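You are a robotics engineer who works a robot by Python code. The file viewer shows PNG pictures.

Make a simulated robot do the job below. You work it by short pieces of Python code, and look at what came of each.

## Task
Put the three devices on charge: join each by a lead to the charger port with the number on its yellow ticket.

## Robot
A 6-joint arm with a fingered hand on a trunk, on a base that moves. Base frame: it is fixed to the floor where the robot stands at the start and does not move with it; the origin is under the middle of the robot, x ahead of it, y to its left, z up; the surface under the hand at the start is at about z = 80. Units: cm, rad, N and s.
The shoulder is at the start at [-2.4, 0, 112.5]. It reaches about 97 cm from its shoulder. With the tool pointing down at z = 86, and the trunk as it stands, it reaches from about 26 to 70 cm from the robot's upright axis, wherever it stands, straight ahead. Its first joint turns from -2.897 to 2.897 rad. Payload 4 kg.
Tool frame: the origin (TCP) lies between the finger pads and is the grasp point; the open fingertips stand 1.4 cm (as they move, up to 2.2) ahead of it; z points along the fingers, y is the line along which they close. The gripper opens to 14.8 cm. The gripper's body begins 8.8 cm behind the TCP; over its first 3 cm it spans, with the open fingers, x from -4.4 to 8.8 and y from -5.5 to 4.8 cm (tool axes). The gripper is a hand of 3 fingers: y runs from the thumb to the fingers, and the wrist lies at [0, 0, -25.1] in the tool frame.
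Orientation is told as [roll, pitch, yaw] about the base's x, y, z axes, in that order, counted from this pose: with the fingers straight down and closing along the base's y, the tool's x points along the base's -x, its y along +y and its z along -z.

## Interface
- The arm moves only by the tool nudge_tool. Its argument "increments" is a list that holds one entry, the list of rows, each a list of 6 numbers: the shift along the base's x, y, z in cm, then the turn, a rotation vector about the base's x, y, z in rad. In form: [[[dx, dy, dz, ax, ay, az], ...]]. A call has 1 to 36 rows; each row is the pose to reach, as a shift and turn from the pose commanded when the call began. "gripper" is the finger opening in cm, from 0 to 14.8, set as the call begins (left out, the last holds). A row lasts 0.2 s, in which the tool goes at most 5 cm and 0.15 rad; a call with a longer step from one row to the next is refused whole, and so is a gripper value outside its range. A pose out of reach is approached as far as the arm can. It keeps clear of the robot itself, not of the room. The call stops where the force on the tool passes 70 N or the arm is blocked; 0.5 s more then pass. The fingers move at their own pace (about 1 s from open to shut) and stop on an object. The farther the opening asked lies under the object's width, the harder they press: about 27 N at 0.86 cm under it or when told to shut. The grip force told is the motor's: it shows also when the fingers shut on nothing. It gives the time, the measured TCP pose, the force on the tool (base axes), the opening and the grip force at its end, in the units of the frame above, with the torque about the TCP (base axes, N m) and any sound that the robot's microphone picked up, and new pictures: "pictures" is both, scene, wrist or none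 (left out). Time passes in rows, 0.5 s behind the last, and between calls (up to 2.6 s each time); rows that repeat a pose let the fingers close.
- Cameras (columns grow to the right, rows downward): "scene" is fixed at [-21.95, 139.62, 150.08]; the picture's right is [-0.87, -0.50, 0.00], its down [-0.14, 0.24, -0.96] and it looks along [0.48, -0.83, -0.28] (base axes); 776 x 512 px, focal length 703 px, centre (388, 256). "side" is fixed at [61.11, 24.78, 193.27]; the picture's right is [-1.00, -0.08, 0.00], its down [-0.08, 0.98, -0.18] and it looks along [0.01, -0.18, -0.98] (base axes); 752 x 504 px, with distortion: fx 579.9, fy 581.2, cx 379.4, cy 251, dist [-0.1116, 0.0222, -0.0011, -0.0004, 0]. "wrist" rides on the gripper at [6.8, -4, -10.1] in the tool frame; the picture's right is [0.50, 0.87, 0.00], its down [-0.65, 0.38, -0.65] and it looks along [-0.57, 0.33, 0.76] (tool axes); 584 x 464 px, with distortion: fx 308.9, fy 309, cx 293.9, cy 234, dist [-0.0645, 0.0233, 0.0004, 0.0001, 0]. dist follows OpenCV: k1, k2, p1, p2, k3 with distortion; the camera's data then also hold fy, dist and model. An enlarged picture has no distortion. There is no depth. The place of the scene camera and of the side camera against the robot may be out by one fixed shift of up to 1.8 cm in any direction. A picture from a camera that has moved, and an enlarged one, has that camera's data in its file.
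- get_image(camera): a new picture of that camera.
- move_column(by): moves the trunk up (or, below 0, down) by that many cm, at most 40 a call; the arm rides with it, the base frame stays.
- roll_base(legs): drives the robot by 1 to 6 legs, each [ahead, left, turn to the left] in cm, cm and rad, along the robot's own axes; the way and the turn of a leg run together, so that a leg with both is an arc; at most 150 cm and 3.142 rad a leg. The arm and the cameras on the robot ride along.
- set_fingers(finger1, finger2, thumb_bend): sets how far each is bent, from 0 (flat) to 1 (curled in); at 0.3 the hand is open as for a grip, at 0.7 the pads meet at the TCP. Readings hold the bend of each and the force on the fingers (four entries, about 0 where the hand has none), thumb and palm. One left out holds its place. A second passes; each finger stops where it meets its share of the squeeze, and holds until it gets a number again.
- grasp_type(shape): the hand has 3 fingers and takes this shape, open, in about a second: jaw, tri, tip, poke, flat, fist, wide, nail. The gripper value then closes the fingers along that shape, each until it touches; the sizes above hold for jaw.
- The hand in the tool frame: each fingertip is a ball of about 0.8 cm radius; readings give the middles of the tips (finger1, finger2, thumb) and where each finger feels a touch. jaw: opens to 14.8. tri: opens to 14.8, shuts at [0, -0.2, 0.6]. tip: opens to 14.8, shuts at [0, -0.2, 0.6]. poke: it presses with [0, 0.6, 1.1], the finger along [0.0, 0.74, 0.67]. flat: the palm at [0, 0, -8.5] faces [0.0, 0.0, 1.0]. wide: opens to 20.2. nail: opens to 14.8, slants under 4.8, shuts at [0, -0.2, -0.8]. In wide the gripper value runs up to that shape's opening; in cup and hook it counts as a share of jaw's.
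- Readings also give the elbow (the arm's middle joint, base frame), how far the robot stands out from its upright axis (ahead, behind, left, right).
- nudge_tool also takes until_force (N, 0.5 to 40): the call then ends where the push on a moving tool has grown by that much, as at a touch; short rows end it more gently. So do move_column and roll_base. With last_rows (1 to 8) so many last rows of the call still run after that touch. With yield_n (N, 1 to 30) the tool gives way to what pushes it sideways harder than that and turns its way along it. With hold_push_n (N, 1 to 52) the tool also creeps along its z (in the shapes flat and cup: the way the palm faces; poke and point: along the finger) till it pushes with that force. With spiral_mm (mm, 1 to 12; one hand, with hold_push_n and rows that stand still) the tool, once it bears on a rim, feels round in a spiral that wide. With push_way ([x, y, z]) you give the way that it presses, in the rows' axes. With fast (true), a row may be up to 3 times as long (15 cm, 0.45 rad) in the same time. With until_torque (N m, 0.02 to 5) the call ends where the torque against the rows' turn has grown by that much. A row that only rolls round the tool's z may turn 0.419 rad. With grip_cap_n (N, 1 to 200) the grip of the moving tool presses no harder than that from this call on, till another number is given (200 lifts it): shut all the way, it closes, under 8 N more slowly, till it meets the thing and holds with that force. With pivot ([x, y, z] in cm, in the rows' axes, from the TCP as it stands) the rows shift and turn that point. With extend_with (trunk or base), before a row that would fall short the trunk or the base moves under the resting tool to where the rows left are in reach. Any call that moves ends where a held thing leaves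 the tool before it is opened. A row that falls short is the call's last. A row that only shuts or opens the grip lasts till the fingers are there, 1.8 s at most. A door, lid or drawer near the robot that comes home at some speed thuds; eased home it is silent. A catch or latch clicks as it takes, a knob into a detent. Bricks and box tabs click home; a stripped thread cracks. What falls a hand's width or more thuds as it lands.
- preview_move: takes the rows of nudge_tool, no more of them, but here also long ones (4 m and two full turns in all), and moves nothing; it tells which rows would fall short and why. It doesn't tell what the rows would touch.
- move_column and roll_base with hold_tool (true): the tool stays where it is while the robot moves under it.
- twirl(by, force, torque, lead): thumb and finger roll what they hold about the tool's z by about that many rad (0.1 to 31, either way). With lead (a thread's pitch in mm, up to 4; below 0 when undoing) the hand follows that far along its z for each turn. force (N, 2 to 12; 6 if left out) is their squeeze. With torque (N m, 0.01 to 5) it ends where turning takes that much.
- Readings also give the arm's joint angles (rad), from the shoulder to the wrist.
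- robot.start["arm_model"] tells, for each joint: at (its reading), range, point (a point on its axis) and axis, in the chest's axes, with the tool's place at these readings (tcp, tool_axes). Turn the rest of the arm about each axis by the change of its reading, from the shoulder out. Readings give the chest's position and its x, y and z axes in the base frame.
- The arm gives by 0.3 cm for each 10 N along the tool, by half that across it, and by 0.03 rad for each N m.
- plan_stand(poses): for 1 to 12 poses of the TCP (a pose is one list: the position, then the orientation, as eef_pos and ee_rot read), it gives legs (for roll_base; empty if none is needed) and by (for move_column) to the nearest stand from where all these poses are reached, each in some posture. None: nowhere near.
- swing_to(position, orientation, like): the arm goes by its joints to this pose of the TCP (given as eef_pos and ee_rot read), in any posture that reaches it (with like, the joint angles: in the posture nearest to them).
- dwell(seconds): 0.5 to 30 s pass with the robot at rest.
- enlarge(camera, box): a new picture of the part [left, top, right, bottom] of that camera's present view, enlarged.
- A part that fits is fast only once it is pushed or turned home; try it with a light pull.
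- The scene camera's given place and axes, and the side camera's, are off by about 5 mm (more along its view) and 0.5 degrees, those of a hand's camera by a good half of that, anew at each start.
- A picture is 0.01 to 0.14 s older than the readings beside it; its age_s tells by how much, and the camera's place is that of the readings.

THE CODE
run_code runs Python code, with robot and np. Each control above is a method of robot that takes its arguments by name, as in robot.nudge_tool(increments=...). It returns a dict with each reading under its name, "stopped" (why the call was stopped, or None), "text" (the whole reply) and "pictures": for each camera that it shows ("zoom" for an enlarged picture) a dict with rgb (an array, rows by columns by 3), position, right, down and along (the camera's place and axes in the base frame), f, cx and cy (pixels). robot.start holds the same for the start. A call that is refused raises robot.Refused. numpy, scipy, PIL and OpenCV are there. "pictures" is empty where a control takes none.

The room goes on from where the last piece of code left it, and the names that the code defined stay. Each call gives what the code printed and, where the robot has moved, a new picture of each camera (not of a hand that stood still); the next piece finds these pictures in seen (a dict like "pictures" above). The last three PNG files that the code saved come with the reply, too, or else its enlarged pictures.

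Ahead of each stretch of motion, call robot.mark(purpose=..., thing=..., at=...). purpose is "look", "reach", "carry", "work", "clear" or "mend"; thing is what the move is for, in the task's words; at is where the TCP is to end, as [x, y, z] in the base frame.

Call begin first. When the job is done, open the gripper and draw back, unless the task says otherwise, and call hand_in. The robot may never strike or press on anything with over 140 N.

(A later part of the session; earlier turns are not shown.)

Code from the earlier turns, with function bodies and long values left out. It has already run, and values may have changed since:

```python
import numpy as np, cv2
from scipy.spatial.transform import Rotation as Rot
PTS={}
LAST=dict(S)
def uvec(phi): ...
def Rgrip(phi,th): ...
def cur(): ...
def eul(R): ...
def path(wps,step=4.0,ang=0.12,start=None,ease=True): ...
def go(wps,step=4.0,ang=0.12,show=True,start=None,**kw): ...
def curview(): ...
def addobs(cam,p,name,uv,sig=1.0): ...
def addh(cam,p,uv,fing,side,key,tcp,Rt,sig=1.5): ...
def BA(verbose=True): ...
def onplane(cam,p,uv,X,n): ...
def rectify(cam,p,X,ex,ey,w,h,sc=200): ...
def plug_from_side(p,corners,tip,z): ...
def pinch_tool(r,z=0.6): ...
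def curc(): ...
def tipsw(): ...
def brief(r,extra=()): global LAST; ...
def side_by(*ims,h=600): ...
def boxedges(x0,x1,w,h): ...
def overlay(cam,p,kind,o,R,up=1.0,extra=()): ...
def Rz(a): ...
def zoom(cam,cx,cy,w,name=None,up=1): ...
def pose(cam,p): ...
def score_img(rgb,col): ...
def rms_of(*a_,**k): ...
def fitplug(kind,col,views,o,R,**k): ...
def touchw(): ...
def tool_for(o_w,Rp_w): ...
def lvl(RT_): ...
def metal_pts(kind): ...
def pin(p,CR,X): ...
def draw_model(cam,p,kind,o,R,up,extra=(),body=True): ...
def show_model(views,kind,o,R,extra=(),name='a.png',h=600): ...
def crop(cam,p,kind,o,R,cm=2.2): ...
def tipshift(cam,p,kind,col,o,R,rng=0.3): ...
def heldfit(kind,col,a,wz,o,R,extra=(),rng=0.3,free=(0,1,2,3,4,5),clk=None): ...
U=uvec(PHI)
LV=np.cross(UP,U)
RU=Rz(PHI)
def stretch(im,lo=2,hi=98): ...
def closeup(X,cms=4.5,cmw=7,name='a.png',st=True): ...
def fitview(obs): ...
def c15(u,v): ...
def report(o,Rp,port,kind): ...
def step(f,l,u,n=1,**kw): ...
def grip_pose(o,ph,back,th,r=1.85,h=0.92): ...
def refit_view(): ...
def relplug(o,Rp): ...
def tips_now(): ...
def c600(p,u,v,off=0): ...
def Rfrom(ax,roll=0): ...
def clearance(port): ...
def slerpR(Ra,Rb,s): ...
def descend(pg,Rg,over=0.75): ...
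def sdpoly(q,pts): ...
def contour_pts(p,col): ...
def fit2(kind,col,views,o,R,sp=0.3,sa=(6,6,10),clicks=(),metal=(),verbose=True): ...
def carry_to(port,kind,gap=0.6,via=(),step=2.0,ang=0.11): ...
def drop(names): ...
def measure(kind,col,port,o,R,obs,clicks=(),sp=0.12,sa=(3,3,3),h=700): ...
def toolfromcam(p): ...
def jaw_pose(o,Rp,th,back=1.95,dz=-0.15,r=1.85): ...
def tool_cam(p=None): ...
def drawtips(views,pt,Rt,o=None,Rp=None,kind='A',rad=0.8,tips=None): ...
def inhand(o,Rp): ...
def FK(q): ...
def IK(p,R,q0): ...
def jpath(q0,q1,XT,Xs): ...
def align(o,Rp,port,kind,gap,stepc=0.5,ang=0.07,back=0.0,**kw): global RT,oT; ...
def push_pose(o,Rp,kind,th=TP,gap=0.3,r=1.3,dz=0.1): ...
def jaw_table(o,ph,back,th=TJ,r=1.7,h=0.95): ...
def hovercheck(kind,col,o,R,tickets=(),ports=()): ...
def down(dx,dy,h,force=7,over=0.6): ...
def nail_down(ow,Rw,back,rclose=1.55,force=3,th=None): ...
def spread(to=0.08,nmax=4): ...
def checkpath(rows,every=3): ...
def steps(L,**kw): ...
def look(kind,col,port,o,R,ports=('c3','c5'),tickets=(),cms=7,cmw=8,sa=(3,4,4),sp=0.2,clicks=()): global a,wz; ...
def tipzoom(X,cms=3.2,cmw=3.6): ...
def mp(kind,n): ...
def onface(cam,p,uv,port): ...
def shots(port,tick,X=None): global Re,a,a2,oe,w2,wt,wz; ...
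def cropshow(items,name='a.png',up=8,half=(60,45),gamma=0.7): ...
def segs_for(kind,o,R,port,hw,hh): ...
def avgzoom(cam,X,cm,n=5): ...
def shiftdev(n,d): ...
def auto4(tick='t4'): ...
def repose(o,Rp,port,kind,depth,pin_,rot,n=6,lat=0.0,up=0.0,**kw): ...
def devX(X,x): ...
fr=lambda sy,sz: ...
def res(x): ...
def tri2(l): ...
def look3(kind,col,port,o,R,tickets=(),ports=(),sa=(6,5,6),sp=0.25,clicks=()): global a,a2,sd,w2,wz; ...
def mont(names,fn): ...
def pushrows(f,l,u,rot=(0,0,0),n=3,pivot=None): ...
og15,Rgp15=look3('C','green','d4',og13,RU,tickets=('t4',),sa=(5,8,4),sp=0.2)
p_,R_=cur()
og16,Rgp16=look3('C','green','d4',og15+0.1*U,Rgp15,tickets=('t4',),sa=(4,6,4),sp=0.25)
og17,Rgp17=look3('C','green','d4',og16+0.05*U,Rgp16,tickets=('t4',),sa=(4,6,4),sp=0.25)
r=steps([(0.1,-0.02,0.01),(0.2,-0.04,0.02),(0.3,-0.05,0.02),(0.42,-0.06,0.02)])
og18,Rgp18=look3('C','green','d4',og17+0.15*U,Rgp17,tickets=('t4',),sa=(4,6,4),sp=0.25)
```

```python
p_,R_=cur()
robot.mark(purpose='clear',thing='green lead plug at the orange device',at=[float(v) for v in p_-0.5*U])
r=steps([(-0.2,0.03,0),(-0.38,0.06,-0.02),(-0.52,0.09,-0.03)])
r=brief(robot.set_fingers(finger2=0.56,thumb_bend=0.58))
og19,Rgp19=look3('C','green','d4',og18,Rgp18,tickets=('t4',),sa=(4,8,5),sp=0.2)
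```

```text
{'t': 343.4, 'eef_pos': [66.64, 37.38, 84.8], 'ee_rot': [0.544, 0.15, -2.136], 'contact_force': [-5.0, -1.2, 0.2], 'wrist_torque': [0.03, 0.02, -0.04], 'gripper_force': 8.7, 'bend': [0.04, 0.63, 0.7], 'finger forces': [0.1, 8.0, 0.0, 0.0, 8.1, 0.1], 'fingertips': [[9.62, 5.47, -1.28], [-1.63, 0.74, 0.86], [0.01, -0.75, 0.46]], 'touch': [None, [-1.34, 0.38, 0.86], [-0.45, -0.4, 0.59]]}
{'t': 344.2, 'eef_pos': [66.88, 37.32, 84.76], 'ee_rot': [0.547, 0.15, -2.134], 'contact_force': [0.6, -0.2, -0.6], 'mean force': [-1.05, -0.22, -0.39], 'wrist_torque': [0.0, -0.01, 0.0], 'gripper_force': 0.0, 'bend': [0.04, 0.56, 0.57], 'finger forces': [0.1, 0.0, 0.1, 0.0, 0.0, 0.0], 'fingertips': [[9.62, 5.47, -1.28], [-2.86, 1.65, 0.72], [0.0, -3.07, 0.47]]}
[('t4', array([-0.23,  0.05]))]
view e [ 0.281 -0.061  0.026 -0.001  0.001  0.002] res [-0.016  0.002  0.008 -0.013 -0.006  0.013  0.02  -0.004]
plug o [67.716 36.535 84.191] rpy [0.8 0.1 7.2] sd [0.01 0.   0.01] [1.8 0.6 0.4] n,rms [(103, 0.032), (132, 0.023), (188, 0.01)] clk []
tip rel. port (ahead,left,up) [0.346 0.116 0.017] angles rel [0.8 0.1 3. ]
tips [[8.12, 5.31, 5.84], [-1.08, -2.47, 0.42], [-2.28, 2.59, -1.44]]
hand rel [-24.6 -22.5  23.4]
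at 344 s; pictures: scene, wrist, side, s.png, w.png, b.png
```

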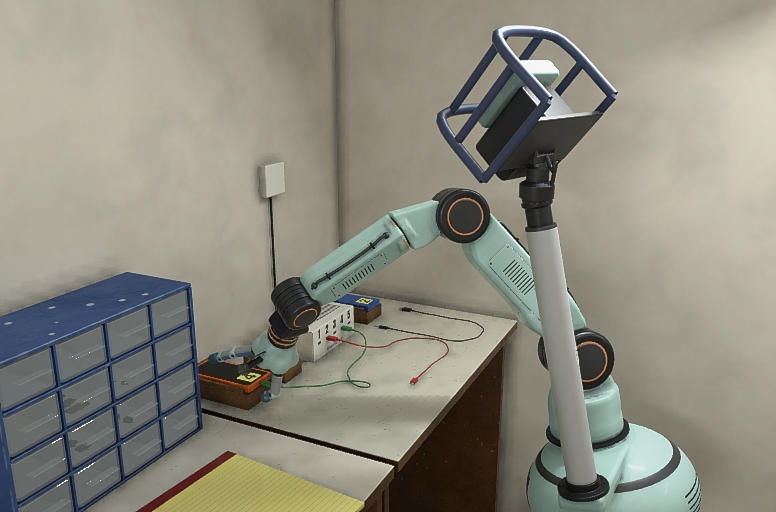

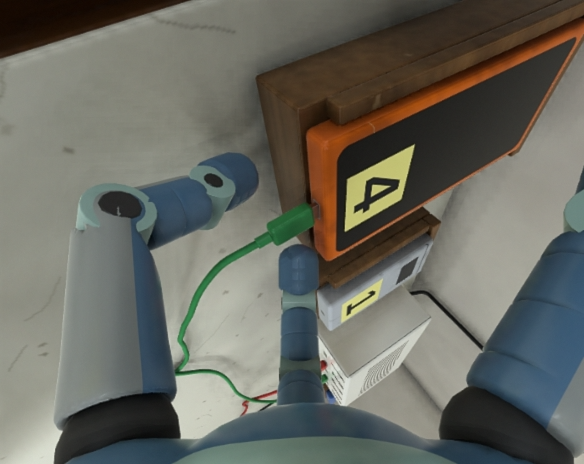

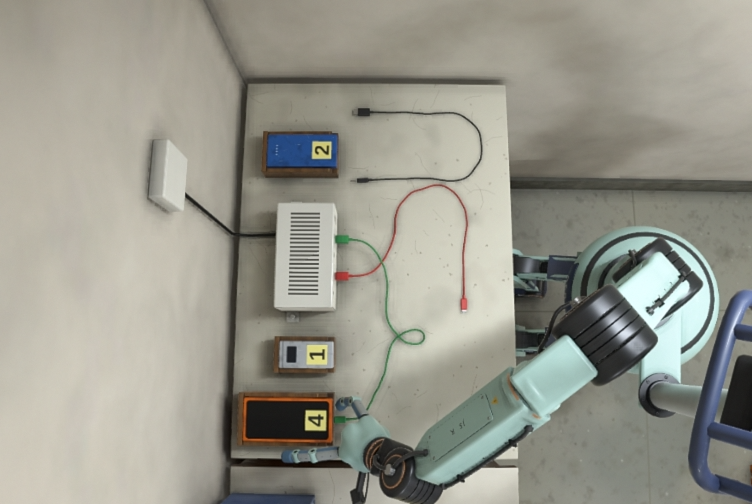

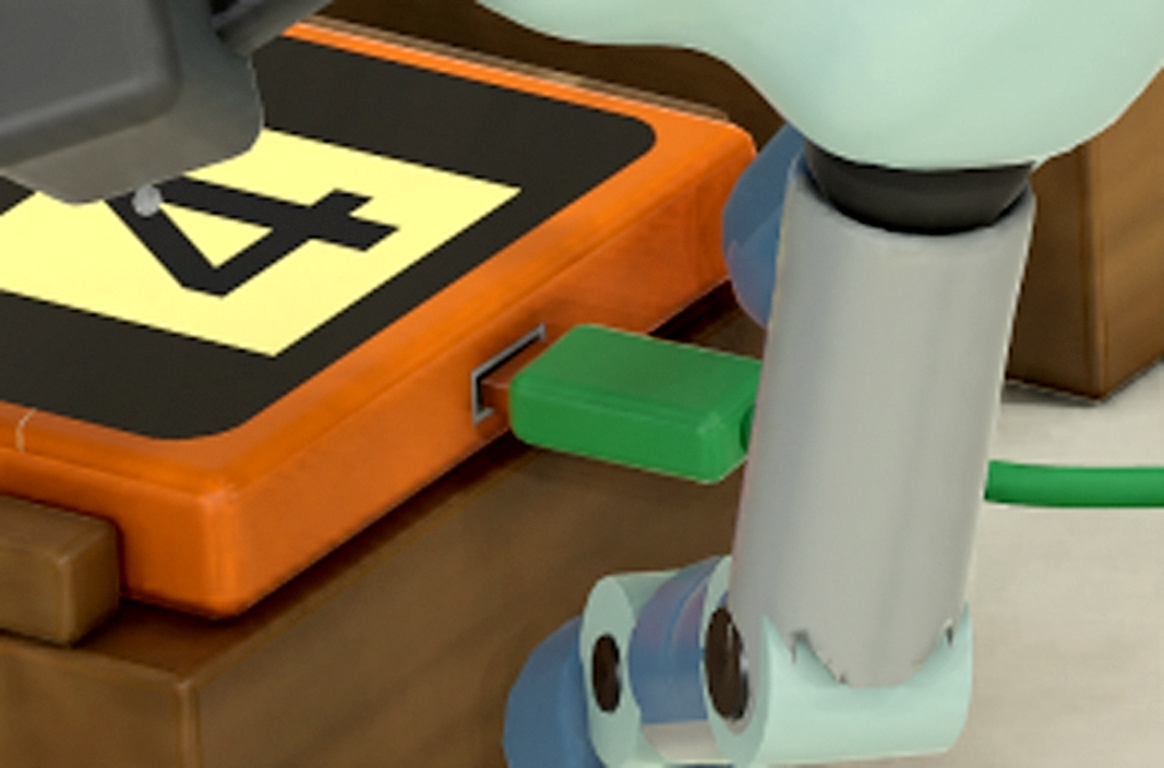

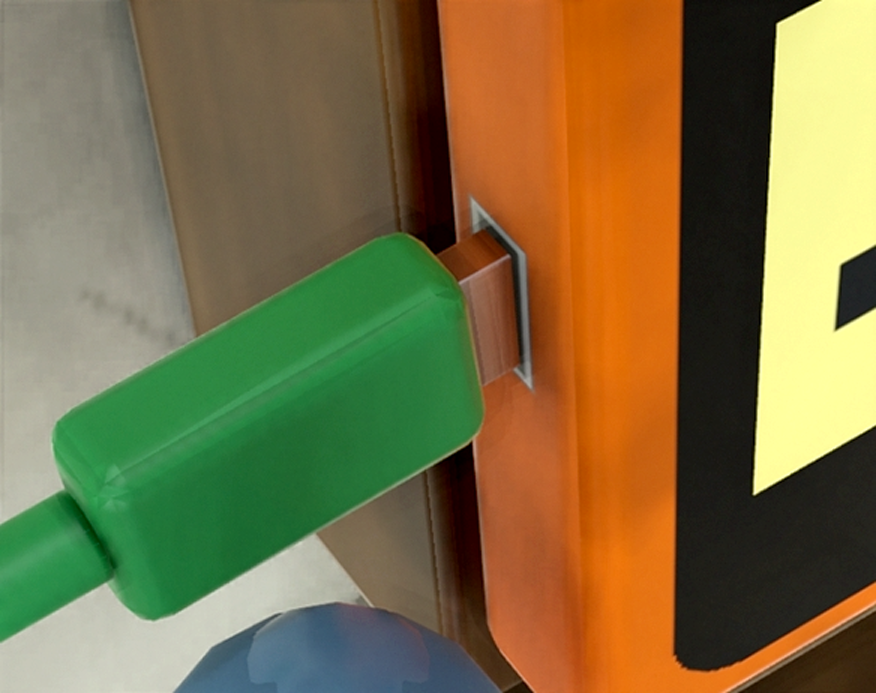

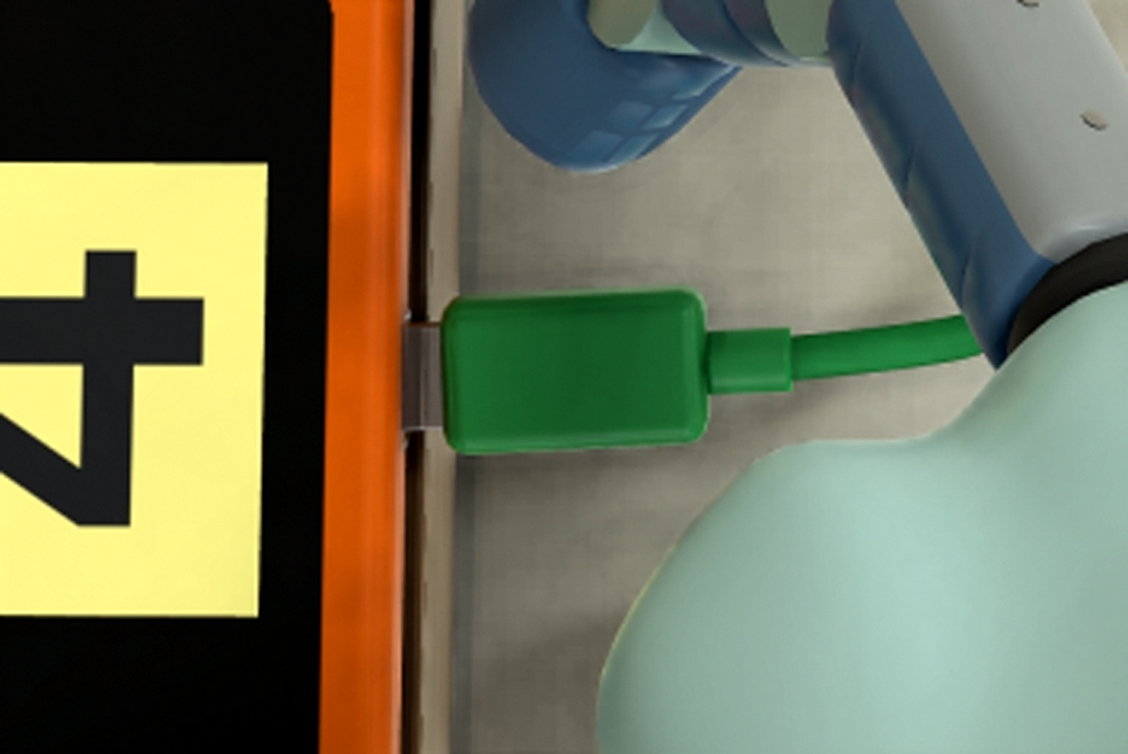

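```python
oax=og19+0.03*LV
pv,Rv=push_pose(oax,RU,'C',gap=0.3,r=1.1,dz=0.0)
p_,R_=tool_cam()
rows=path([((p_+pv)/2-0.35*U+[0,0,0.1],slerpR(R_,Rv,0.4)),(pv-0.25*U,Rv),(pv,Rv)],step=0.8,ang=0.1,start=(p_,R_))
ok=checkpath(rows)
tips=np.array(LAST['fingertips'])
for row in rows: print(np.round((p_+row[:3]+Rot.from_rotvec(row[3:]).apply(tips[1:]@R_.T)-og19)@RU,1).tolist())
if ok:
    robot.mark(purpose='reach',thing='green lead plug, from behind',at=[float(v) for v in pv])
    r=brief(robot.nudge_tool(increments=[rows]))
    r=brief(robot.set_fingers(finger2=0.688,thumb_bend=0.688))
    og20,Rgp20=look3('C','green','d4',og19,Rgp19,tickets=('t4',),sa=(3,4,4),sp=0.15)
```

```text
wrist [[-0.85, 0.86, 1.84], [-0.8, 0.74, 2.0], [-0.76, 0.6, 2.15]] min|q5| 0.5981373670850726 max dq 0.05987796924705702
every row is in reach
fingertips at the last pose, as now bent (base frame): [[73.3, 37.1, 91.6], [63.5, 33.4, 83.5], [63.1, 38.9, 83.7]]
[[-1.3, -2.6, 0.4], [-2.6, 2.5, -1.3]]
[[-1.9, -2.7, 0.3], [-3.1, 2.5, -1.2]]
[[-2.6, -2.8, 0.1], [-3.6, 2.5, -1.0]]
[[-3.2, -2.8, -0.1], [-3.9, 2.6, -0.8]]
[[-3.7, -2.9, -0.3], [-4.1, 2.6, -0.7]]
[[-4.1, -2.9, -0.5], [-4.3, 2.7, -0.5]]
[[-4.3, -2.8, -0.7], [-4.3, 2.7, -0.4]]
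[[-4.1, -2.8, -0.7], [-4.1, 2.7, -0.4]]
{'t': 346.1, 'eef_pos': [64.52, 36.07, 85.06], 'ee_rot': [0.284, 0.455, -2.473], 'contact_force': [-0.6, 0.1, 0.1], 'wrist_torque': [-0.02, 0.0, -0.06], 'gripper_force': 0.0, 'bend': [0.04, 0.56, 0.57], 'finger forces': [0.0, 0.0, 0.0, 0.0, 0.0, 0.0], 'fingertips': [[9.62, 5.47, -1.28], [-2.91, 1.57, 0.64], [0.01, -3.09, 0.62]]}
{'t': 347.0, 'eef_pos': [64.5, 36.08, 85.06], 'ee_rot': [0.285, 0.453, -2.473], 'contact_force': [-0.7, -0.8, 0.2], 'mean force': [-0.2, 0.03, 0.02], 'wrist_torque': [0.0, -0.01, 0.01], 'gripper_force': 0.1, 'bend': [0.04, 0.67, 0.68], 'finger forces': [0.0, 0.1, 0.0, 0.0, 0.0, 0.0], 'fingertips': [[9.62, 5.47, -1.28], [-1.19, 0.7, 0.62], [0.05, -1.18, 0.59]]}
[('t4', array([-0.08, -0.02]))]
view e [ 0.175 -0.147 -0.098 -0.001  0.001  0.002] res [-0.013  0.007 -0.001 -0.016  0.     0.016  0.018 -0.008]
plug o [67.73  36.507 84.142] rpy [0.5 0.7 7. ] sd [0.01 0.01 0.01] [1.9 0.7 0.5] n,rms [(118, 0.012), (120, 0.055), (92, 0.009)] clk []
tip rel. port (ahead,left,up) [ 0.358  0.084 -0.039] angles rel [0.5 0.7 2.7]
tips [[5.72, -0.1, 7.6], [-3.41, -1.07, -0.07], [-3.22, 1.17, 0.0]]
hand rel [ -0.6 -31.   -2. ]
at 347 s; pictures: scene, wrist, side, s.png, w.png, b.png
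```

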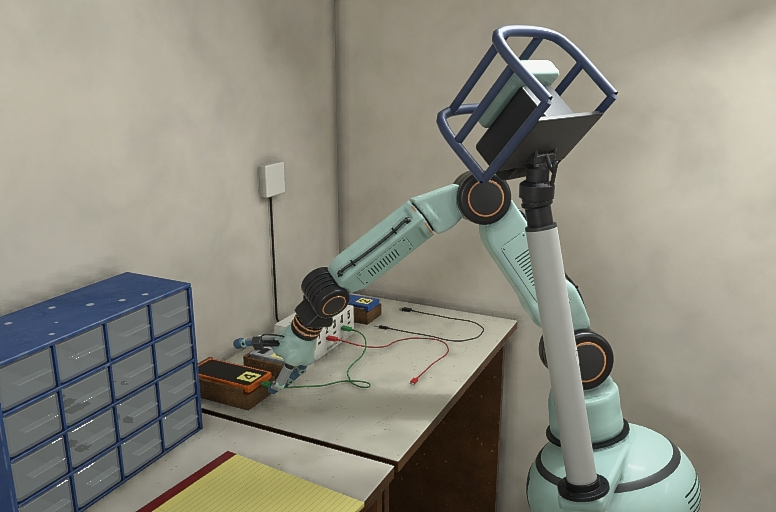

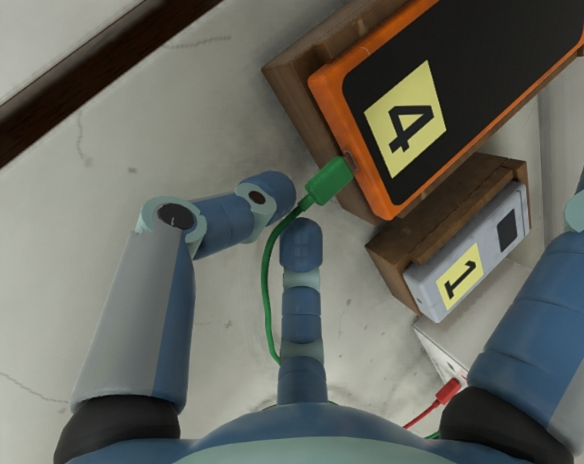

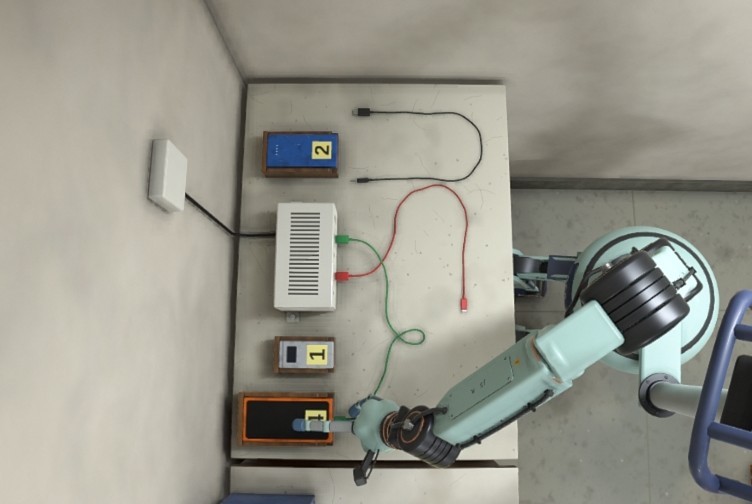

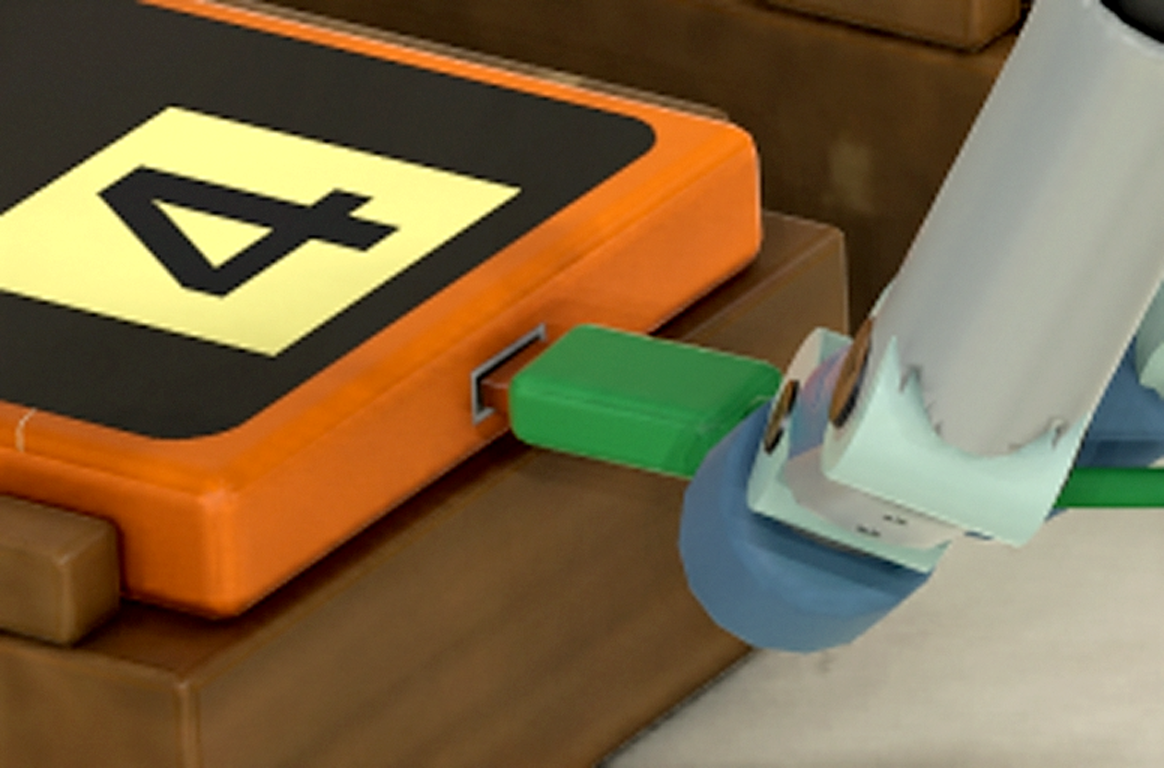

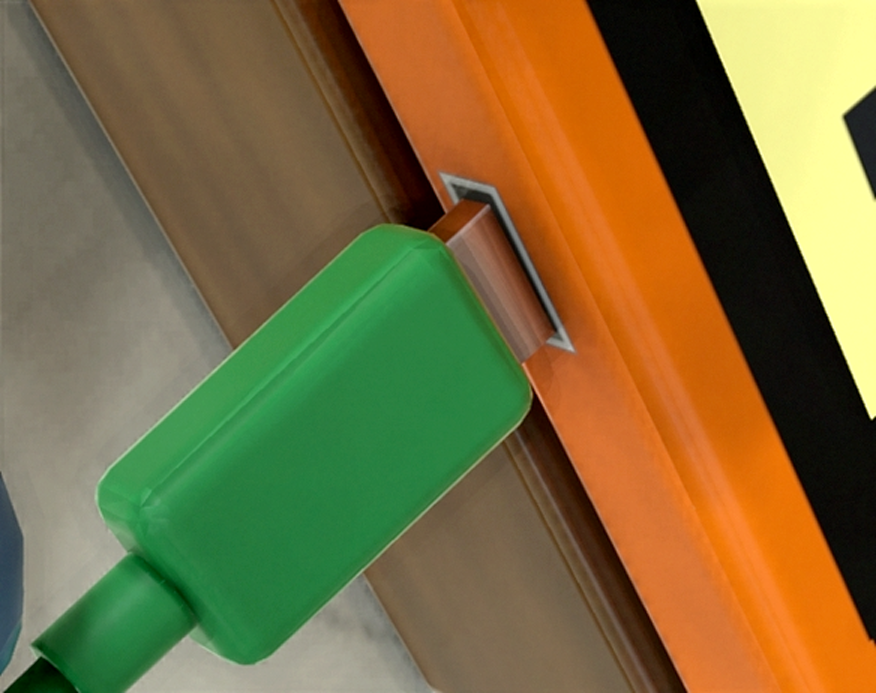

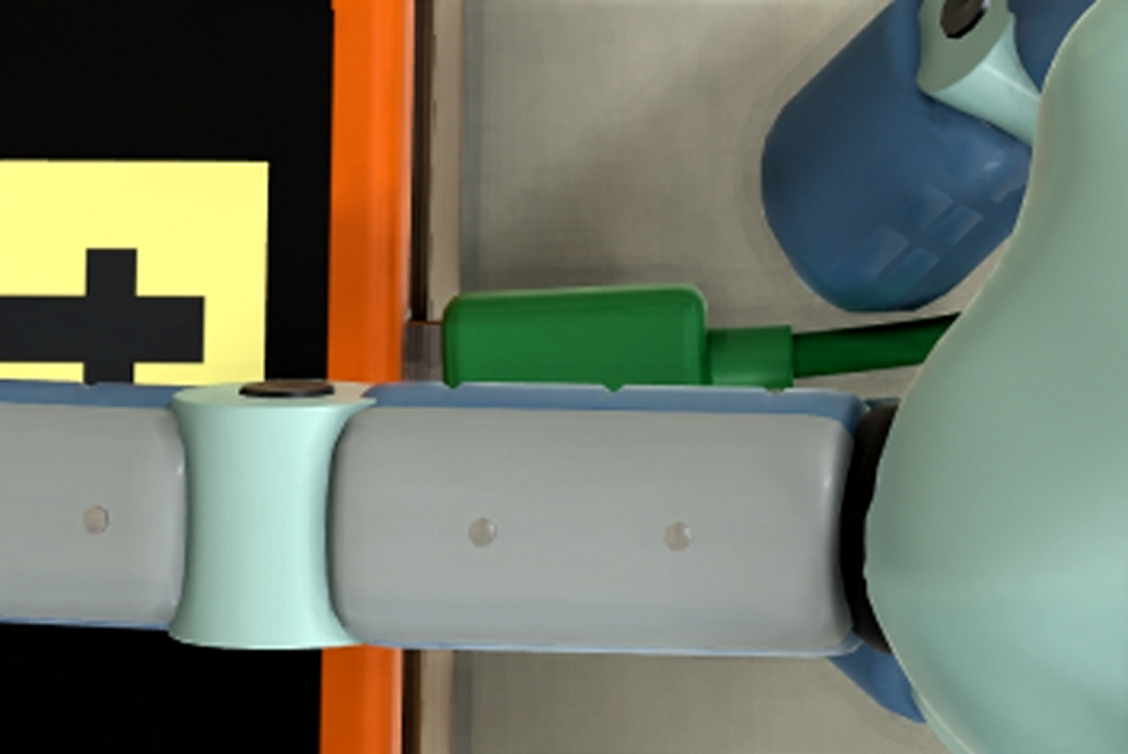

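```python
p_,R_=cur()
robot.mark(purpose='work',thing='green lead plug, pressed home in the orange device',at=[float(v) for v in p_+1.3*U])
r=steps([(0.22,0,0.03),(0.42,-0.02,0.05)])
r=brief(robot.set_fingers(finger2=0.715,thumb_bend=0.705))
og20,Rgp20=look3('C','green','d4',og19,Rgp19,tickets=('t4',),sa=(3,4,4),sp=0.15)
```

```text
{'t': 347.9, 'eef_pos': [64.98, 36.32, 84.97], 'ee_rot': [0.285, 0.453, -2.473], 'contact_force': [0.2, -0.5, -0.6], 'wrist_torque': [-0.01, 0.01, 0.01], 'gripper_force': 0.0, 'bend': [0.04, 0.68, 0.68], 'finger forces': [0.0, 0.1, 0.0, 0.0, 0.1, 0.0], 'fingertips': [[9.62, 5.47, -1.28], [-1.04, 0.68, 0.66], [0.05, -1.18, 0.59]]}
{'t': 349.1, 'eef_pos': [64.93, 36.32, 84.98], 'ee_rot': [0.285, 0.453, -2.473], 'contact_force': [-1.4, -0.3, 0.0], 'mean force': [-1.4, -0.26, -0.04], 'wrist_torque': [0.01, 0.0, -0.01], 'gripper_force': 0.1, 'bend': [0.04, 0.69, 0.69], 'finger forces': [0.1, 0.4, 0.0, 0.1, 1.1, 0.1], 'fingertips': [[9.62, 5.47, -1.28], [-0.88, 0.5, 0.59], [0.04, -0.66, 0.51]], 'touch': [None, [-0.21, 0.75, 0.87], [0.38, -0.27, 0.91]]}
[('t4', array([-0.02,  0.04]))]
view e [ 0.111 -0.047 -0.092 -0.001  0.001  0.003] res [-0.014  0.003  0.001 -0.017 -0.003  0.016  0.018 -0.004]
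plug o [67.7   36.517 84.173] rpy [0.5 3.  6.9] sd [0.02 0.01 0.01] [1.9 0.8 0.6] n,rms [(94, 0.013), (92, 0.055), (80, 0.007)] clk []
tip rel. port (ahead,left,up) [ 0.327  0.095 -0.034] angles rel [0.5 3.  2.6]
tips [[5.88, -0.08, 7.76], [-2.8, -0.74, -0.15], [-2.61, 0.72, 0.02]]
touch [[-2.05, -0.65, 0.0], [-1.99, 0.52, -0.04]]
hand rel [ -0.5 -33.3  -2. ]
at 349 s; pictures: scene, wrist, side, s.png, w.png, b.png
```

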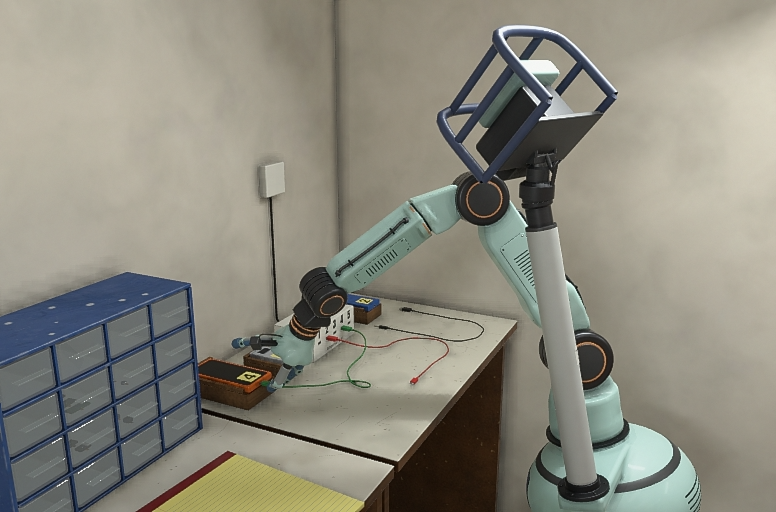

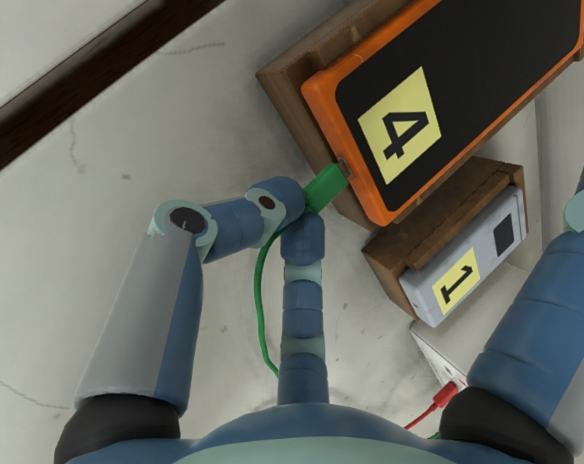

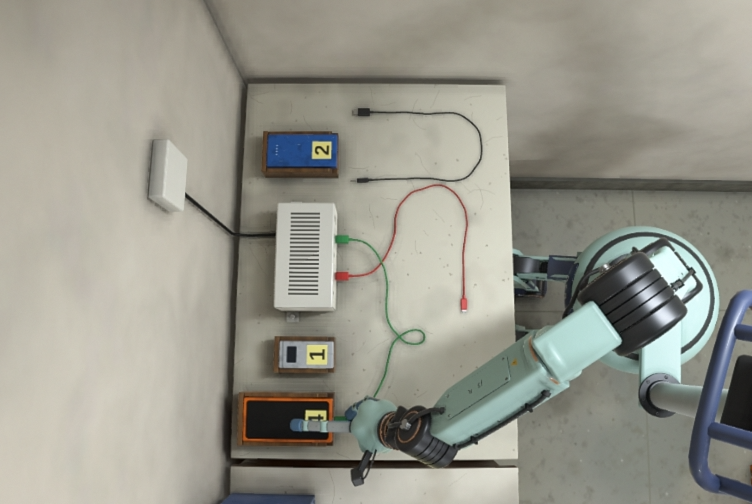

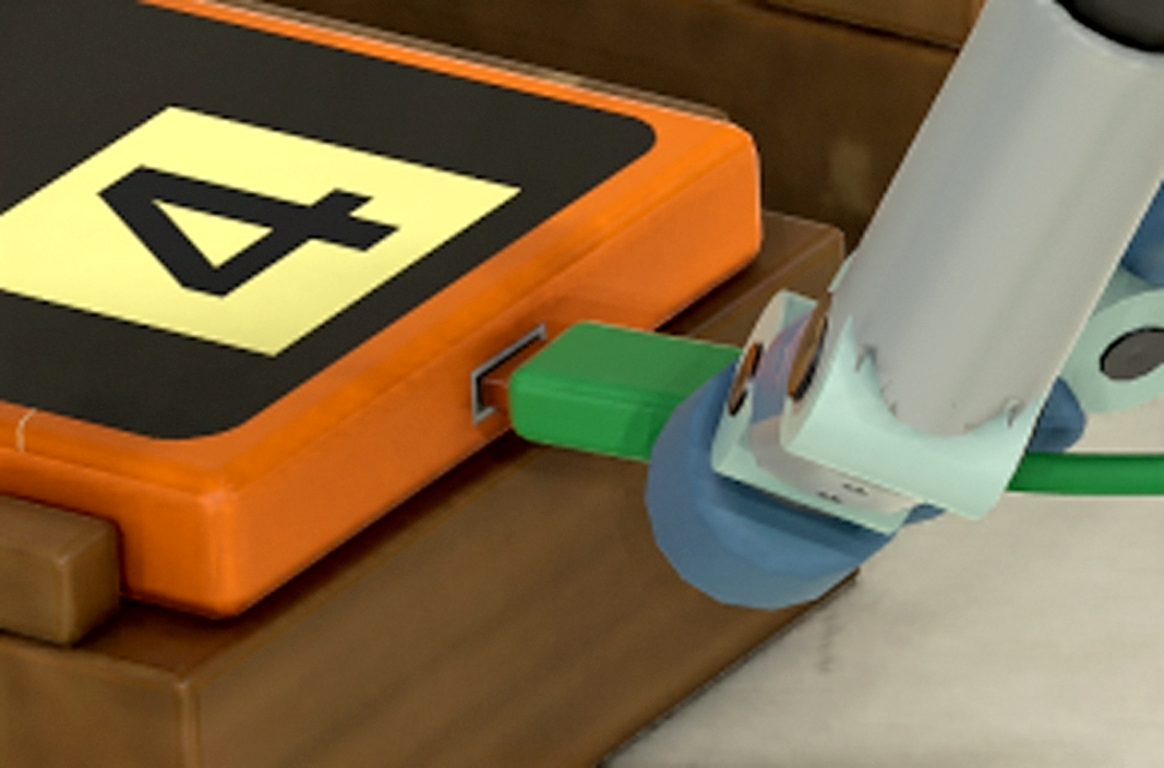

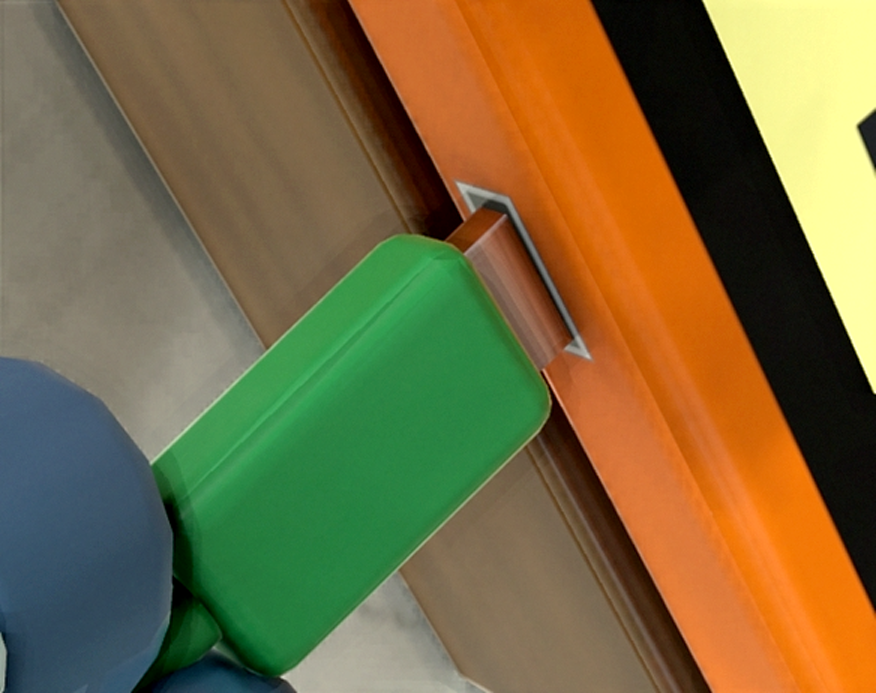

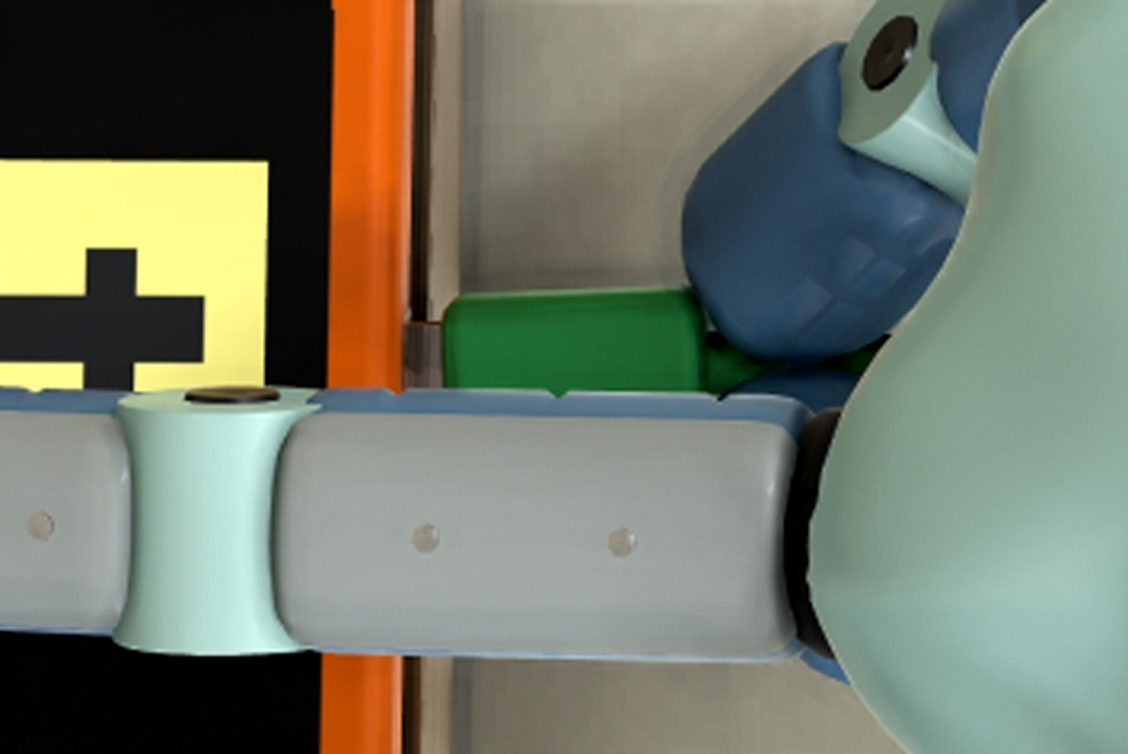

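```python
r=steps([(0.15*i,-0.04*i,0.05*i) for i in range(1,5)])
og21,Rgp21=look3('C','green','d4',og20,Rgp20,tickets=('t4',),sa=(3,5,5),sp=0.2)
```

```text
{'t': 350.4, 'eef_pos': [65.07, 36.24, 85.36], 'ee_rot': [0.284, 0.451, -2.473], 'contact_force': [-10.3, 0.9, 0.0], 'wrist_torque': [-0.01, 0.09, 0.03], 'gripper_force': 3.6, 'bend': [0.04, 0.69, 0.7], 'finger forces': [0.0, 1.0, 0.1, 0.1, 6.2, 0.0], 'fingertips': [[9.62, 5.47, -1.28], [-0.88, 0.5, 0.59], [-0.02, -0.87, 0.59]], 'touch': [None, [-0.2, 0.6, 1.01], [0.3, -0.53, 0.93]]}
[('t4', array([-0.13, -0.05]))]
view e [ 0.153 -0.152 -0.029 -0.001  0.001  0.002] res [-0.01   0.006  0.    -0.012 -0.001  0.011  0.015 -0.005]
plug o [67.718 36.489 84.211] rpy [1.  8.7 9.3] sd [0.02 0.01 0.01] [1.8 1.  0.6] n,rms [(80, 0.017), (82, 0.049), (79, 0.006)] clk []
tip rel. port (ahead,left,up) [ 0.335  0.093 -0.062] angles rel [1.  8.7 5. ]
tips [[5.12, -0.45, 8.6], [-2.76, -0.8, -0.14], [-2.58, 0.81, -0.11]]
touch [[-1.98, -0.61, -0.06], [-2.03, 0.63, -0.09]]
hand rel [ -0.4 -39.   -4.4]
at 350 s; pictures: scene, wrist, side, s.png, w.png, b.png
```

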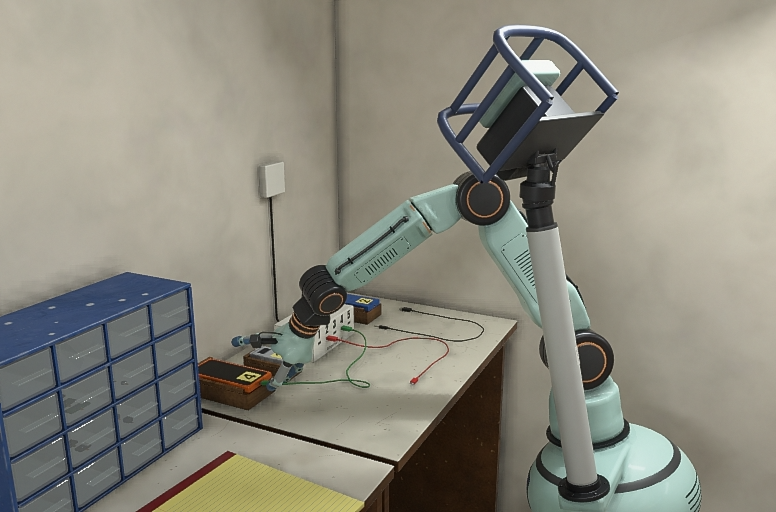

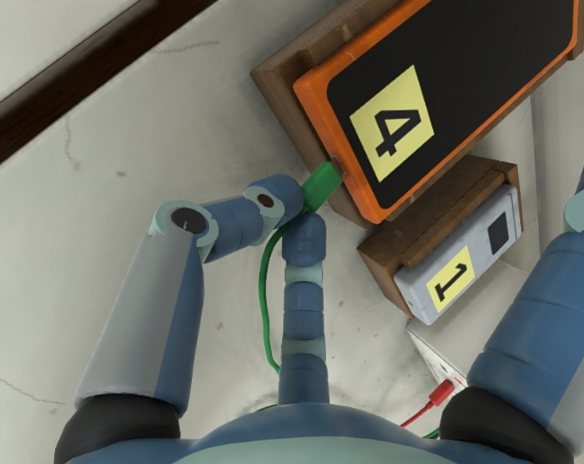

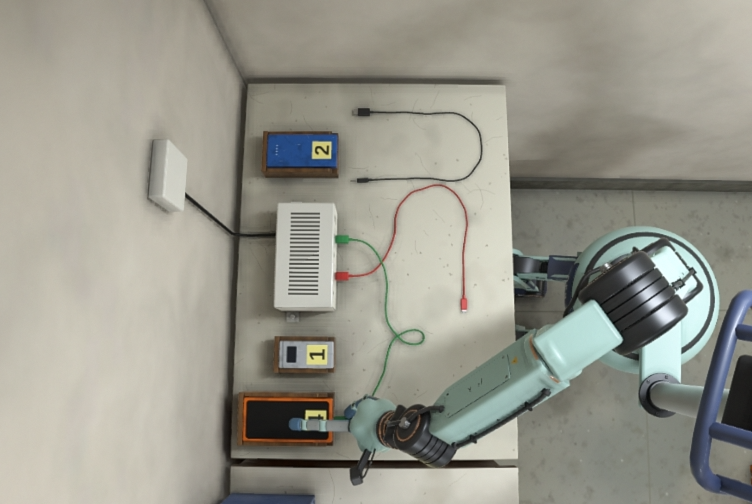

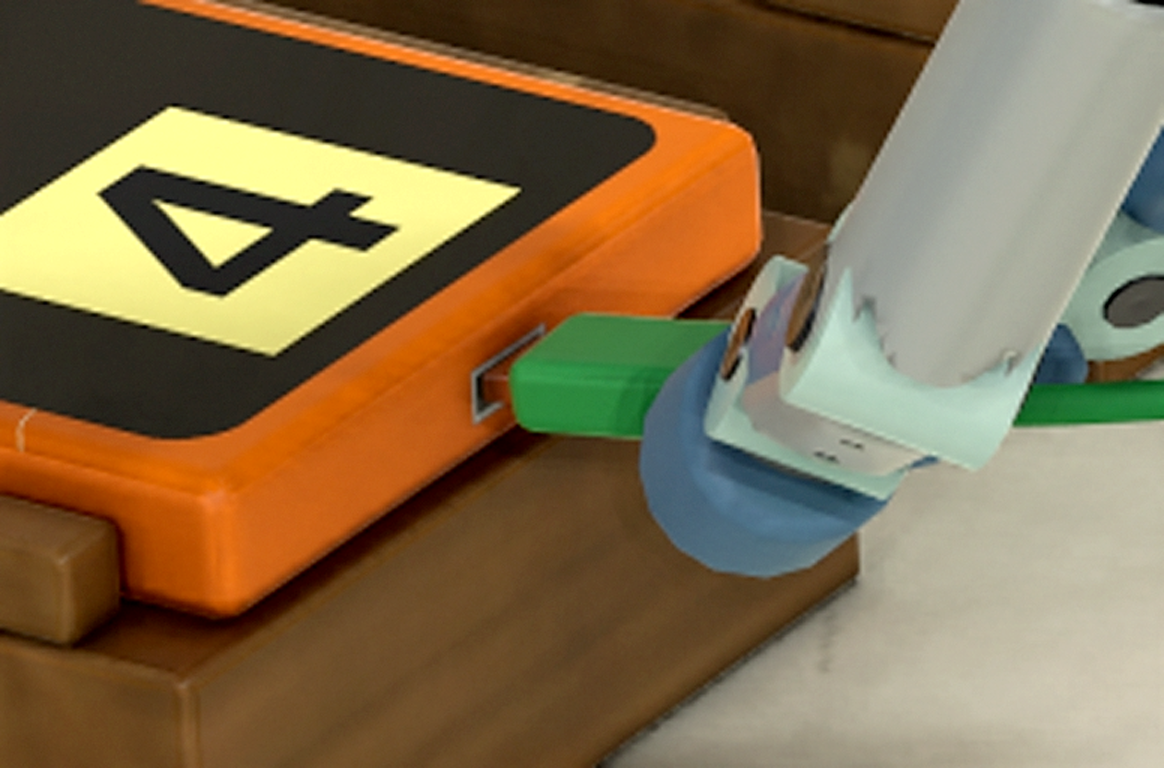

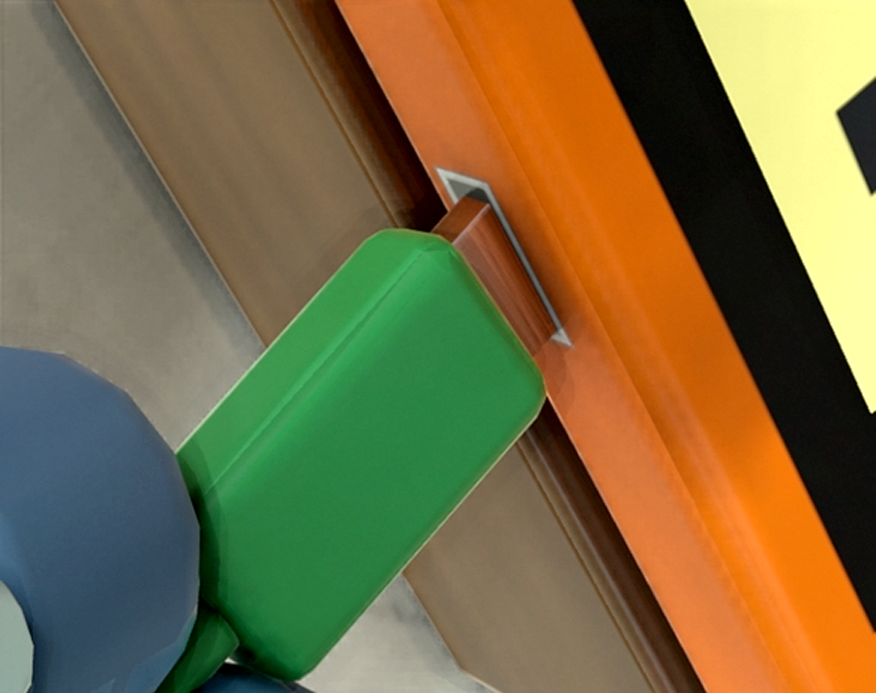

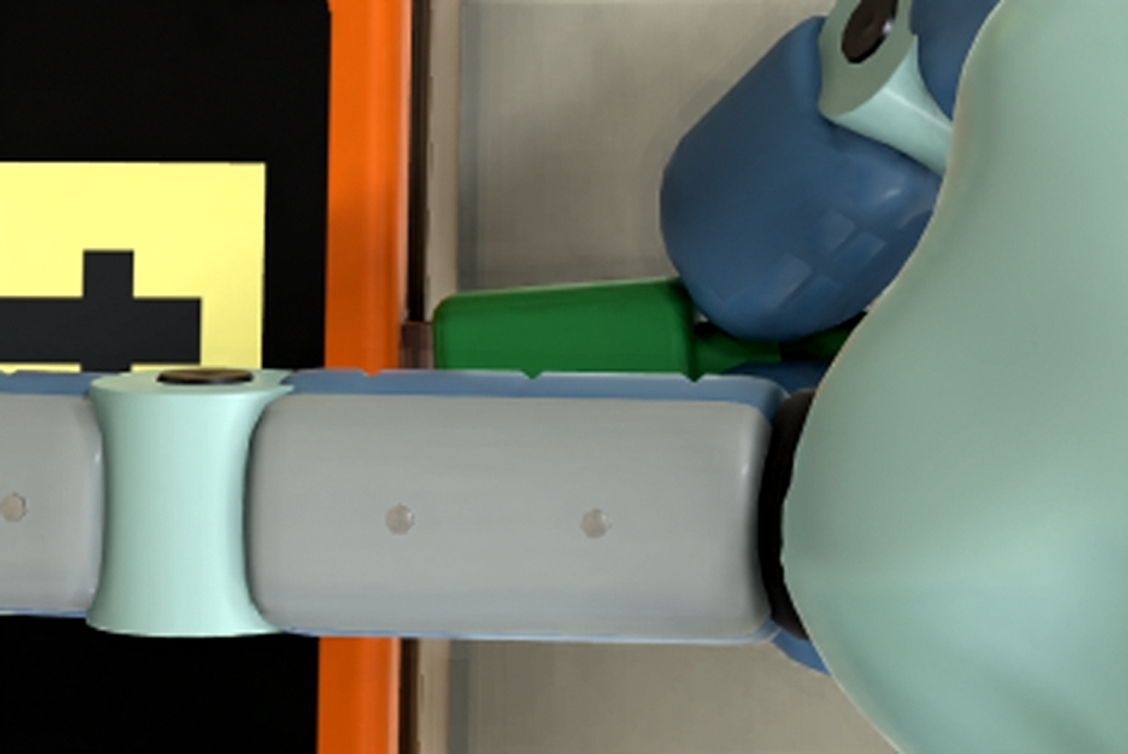

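```python
r=steps([(0.05,0.08,-0.14),(0.12,0.15,-0.27),(0.25,0.16,-0.3),(0.38,0.16,-0.3)])
print([l for l in r['text'].split('\n') if not any(l.startswith(k) for k in ('t:','eef','ee_','contact','wrist','gripper','shape','bend','finger','touch','joint','elbow','trunk','robot','stands','chest'))])
og22,Rgp22=look3('C','green','d4',og20+0.12*U,RU,tickets=('t4',),sa=(3,5,5),sp=0.25)
```

```text
{'t': 351.8, 'eef_pos': [65.39, 36.32, 84.83], 'ee_rot': [0.284, 0.45, -2.473], 'contact_force': [-13.6, 0.0, 0.0], 'wrist_torque': [0.02, 0.13, 0.03], 'gripper_force': 6.1, 'bend': [0.04, 0.7, 0.7], 'finger forces': [0.0, 5.0, 0.0, 0.1, 7.7, 0.0], 'fingertips': [[9.62, 5.47, -1.28], [-0.72, 0.21, 0.61], [-0.1, -0.97, 0.69]], 'touch': [None, [-0.2, 0.42, 0.79], [0.4, -0.66, 0.86]]}
  >> heard: snap
['heard: snap']
[('t4', array([-0.2 ,  0.08]))]
view e [ 0.22  -0.054  0.042 -0.001  0.     0.002] res [-0.009  0.003  0.002 -0.015 -0.003  0.014  0.014 -0.004]
plug o [68.024 36.557 84.125] rpy [4.6 5.8 5.4] sd [0.03 0.01 0.02] [2.4 1.5 0.7] n,rms [(26, 0.048), (89, 0.03), (71, 0.006)] clk []
tip rel. port (ahead,left,up) [ 0.652  0.093 -0.114] angles rel [4.6 5.8 1.1]
tips [[5.7, 0.69, 8.01], [-2.57, -0.48, -0.25], [-2.55, 0.84, -0.46]]
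touch [[-2.02, -0.4, -0.08], [-1.98, 0.83, -0.25]]
hand rel [ -5.7 -35.9   2.6]
at 352 s; pictures: scene, wrist, side, s.png, w.png, b.png
```

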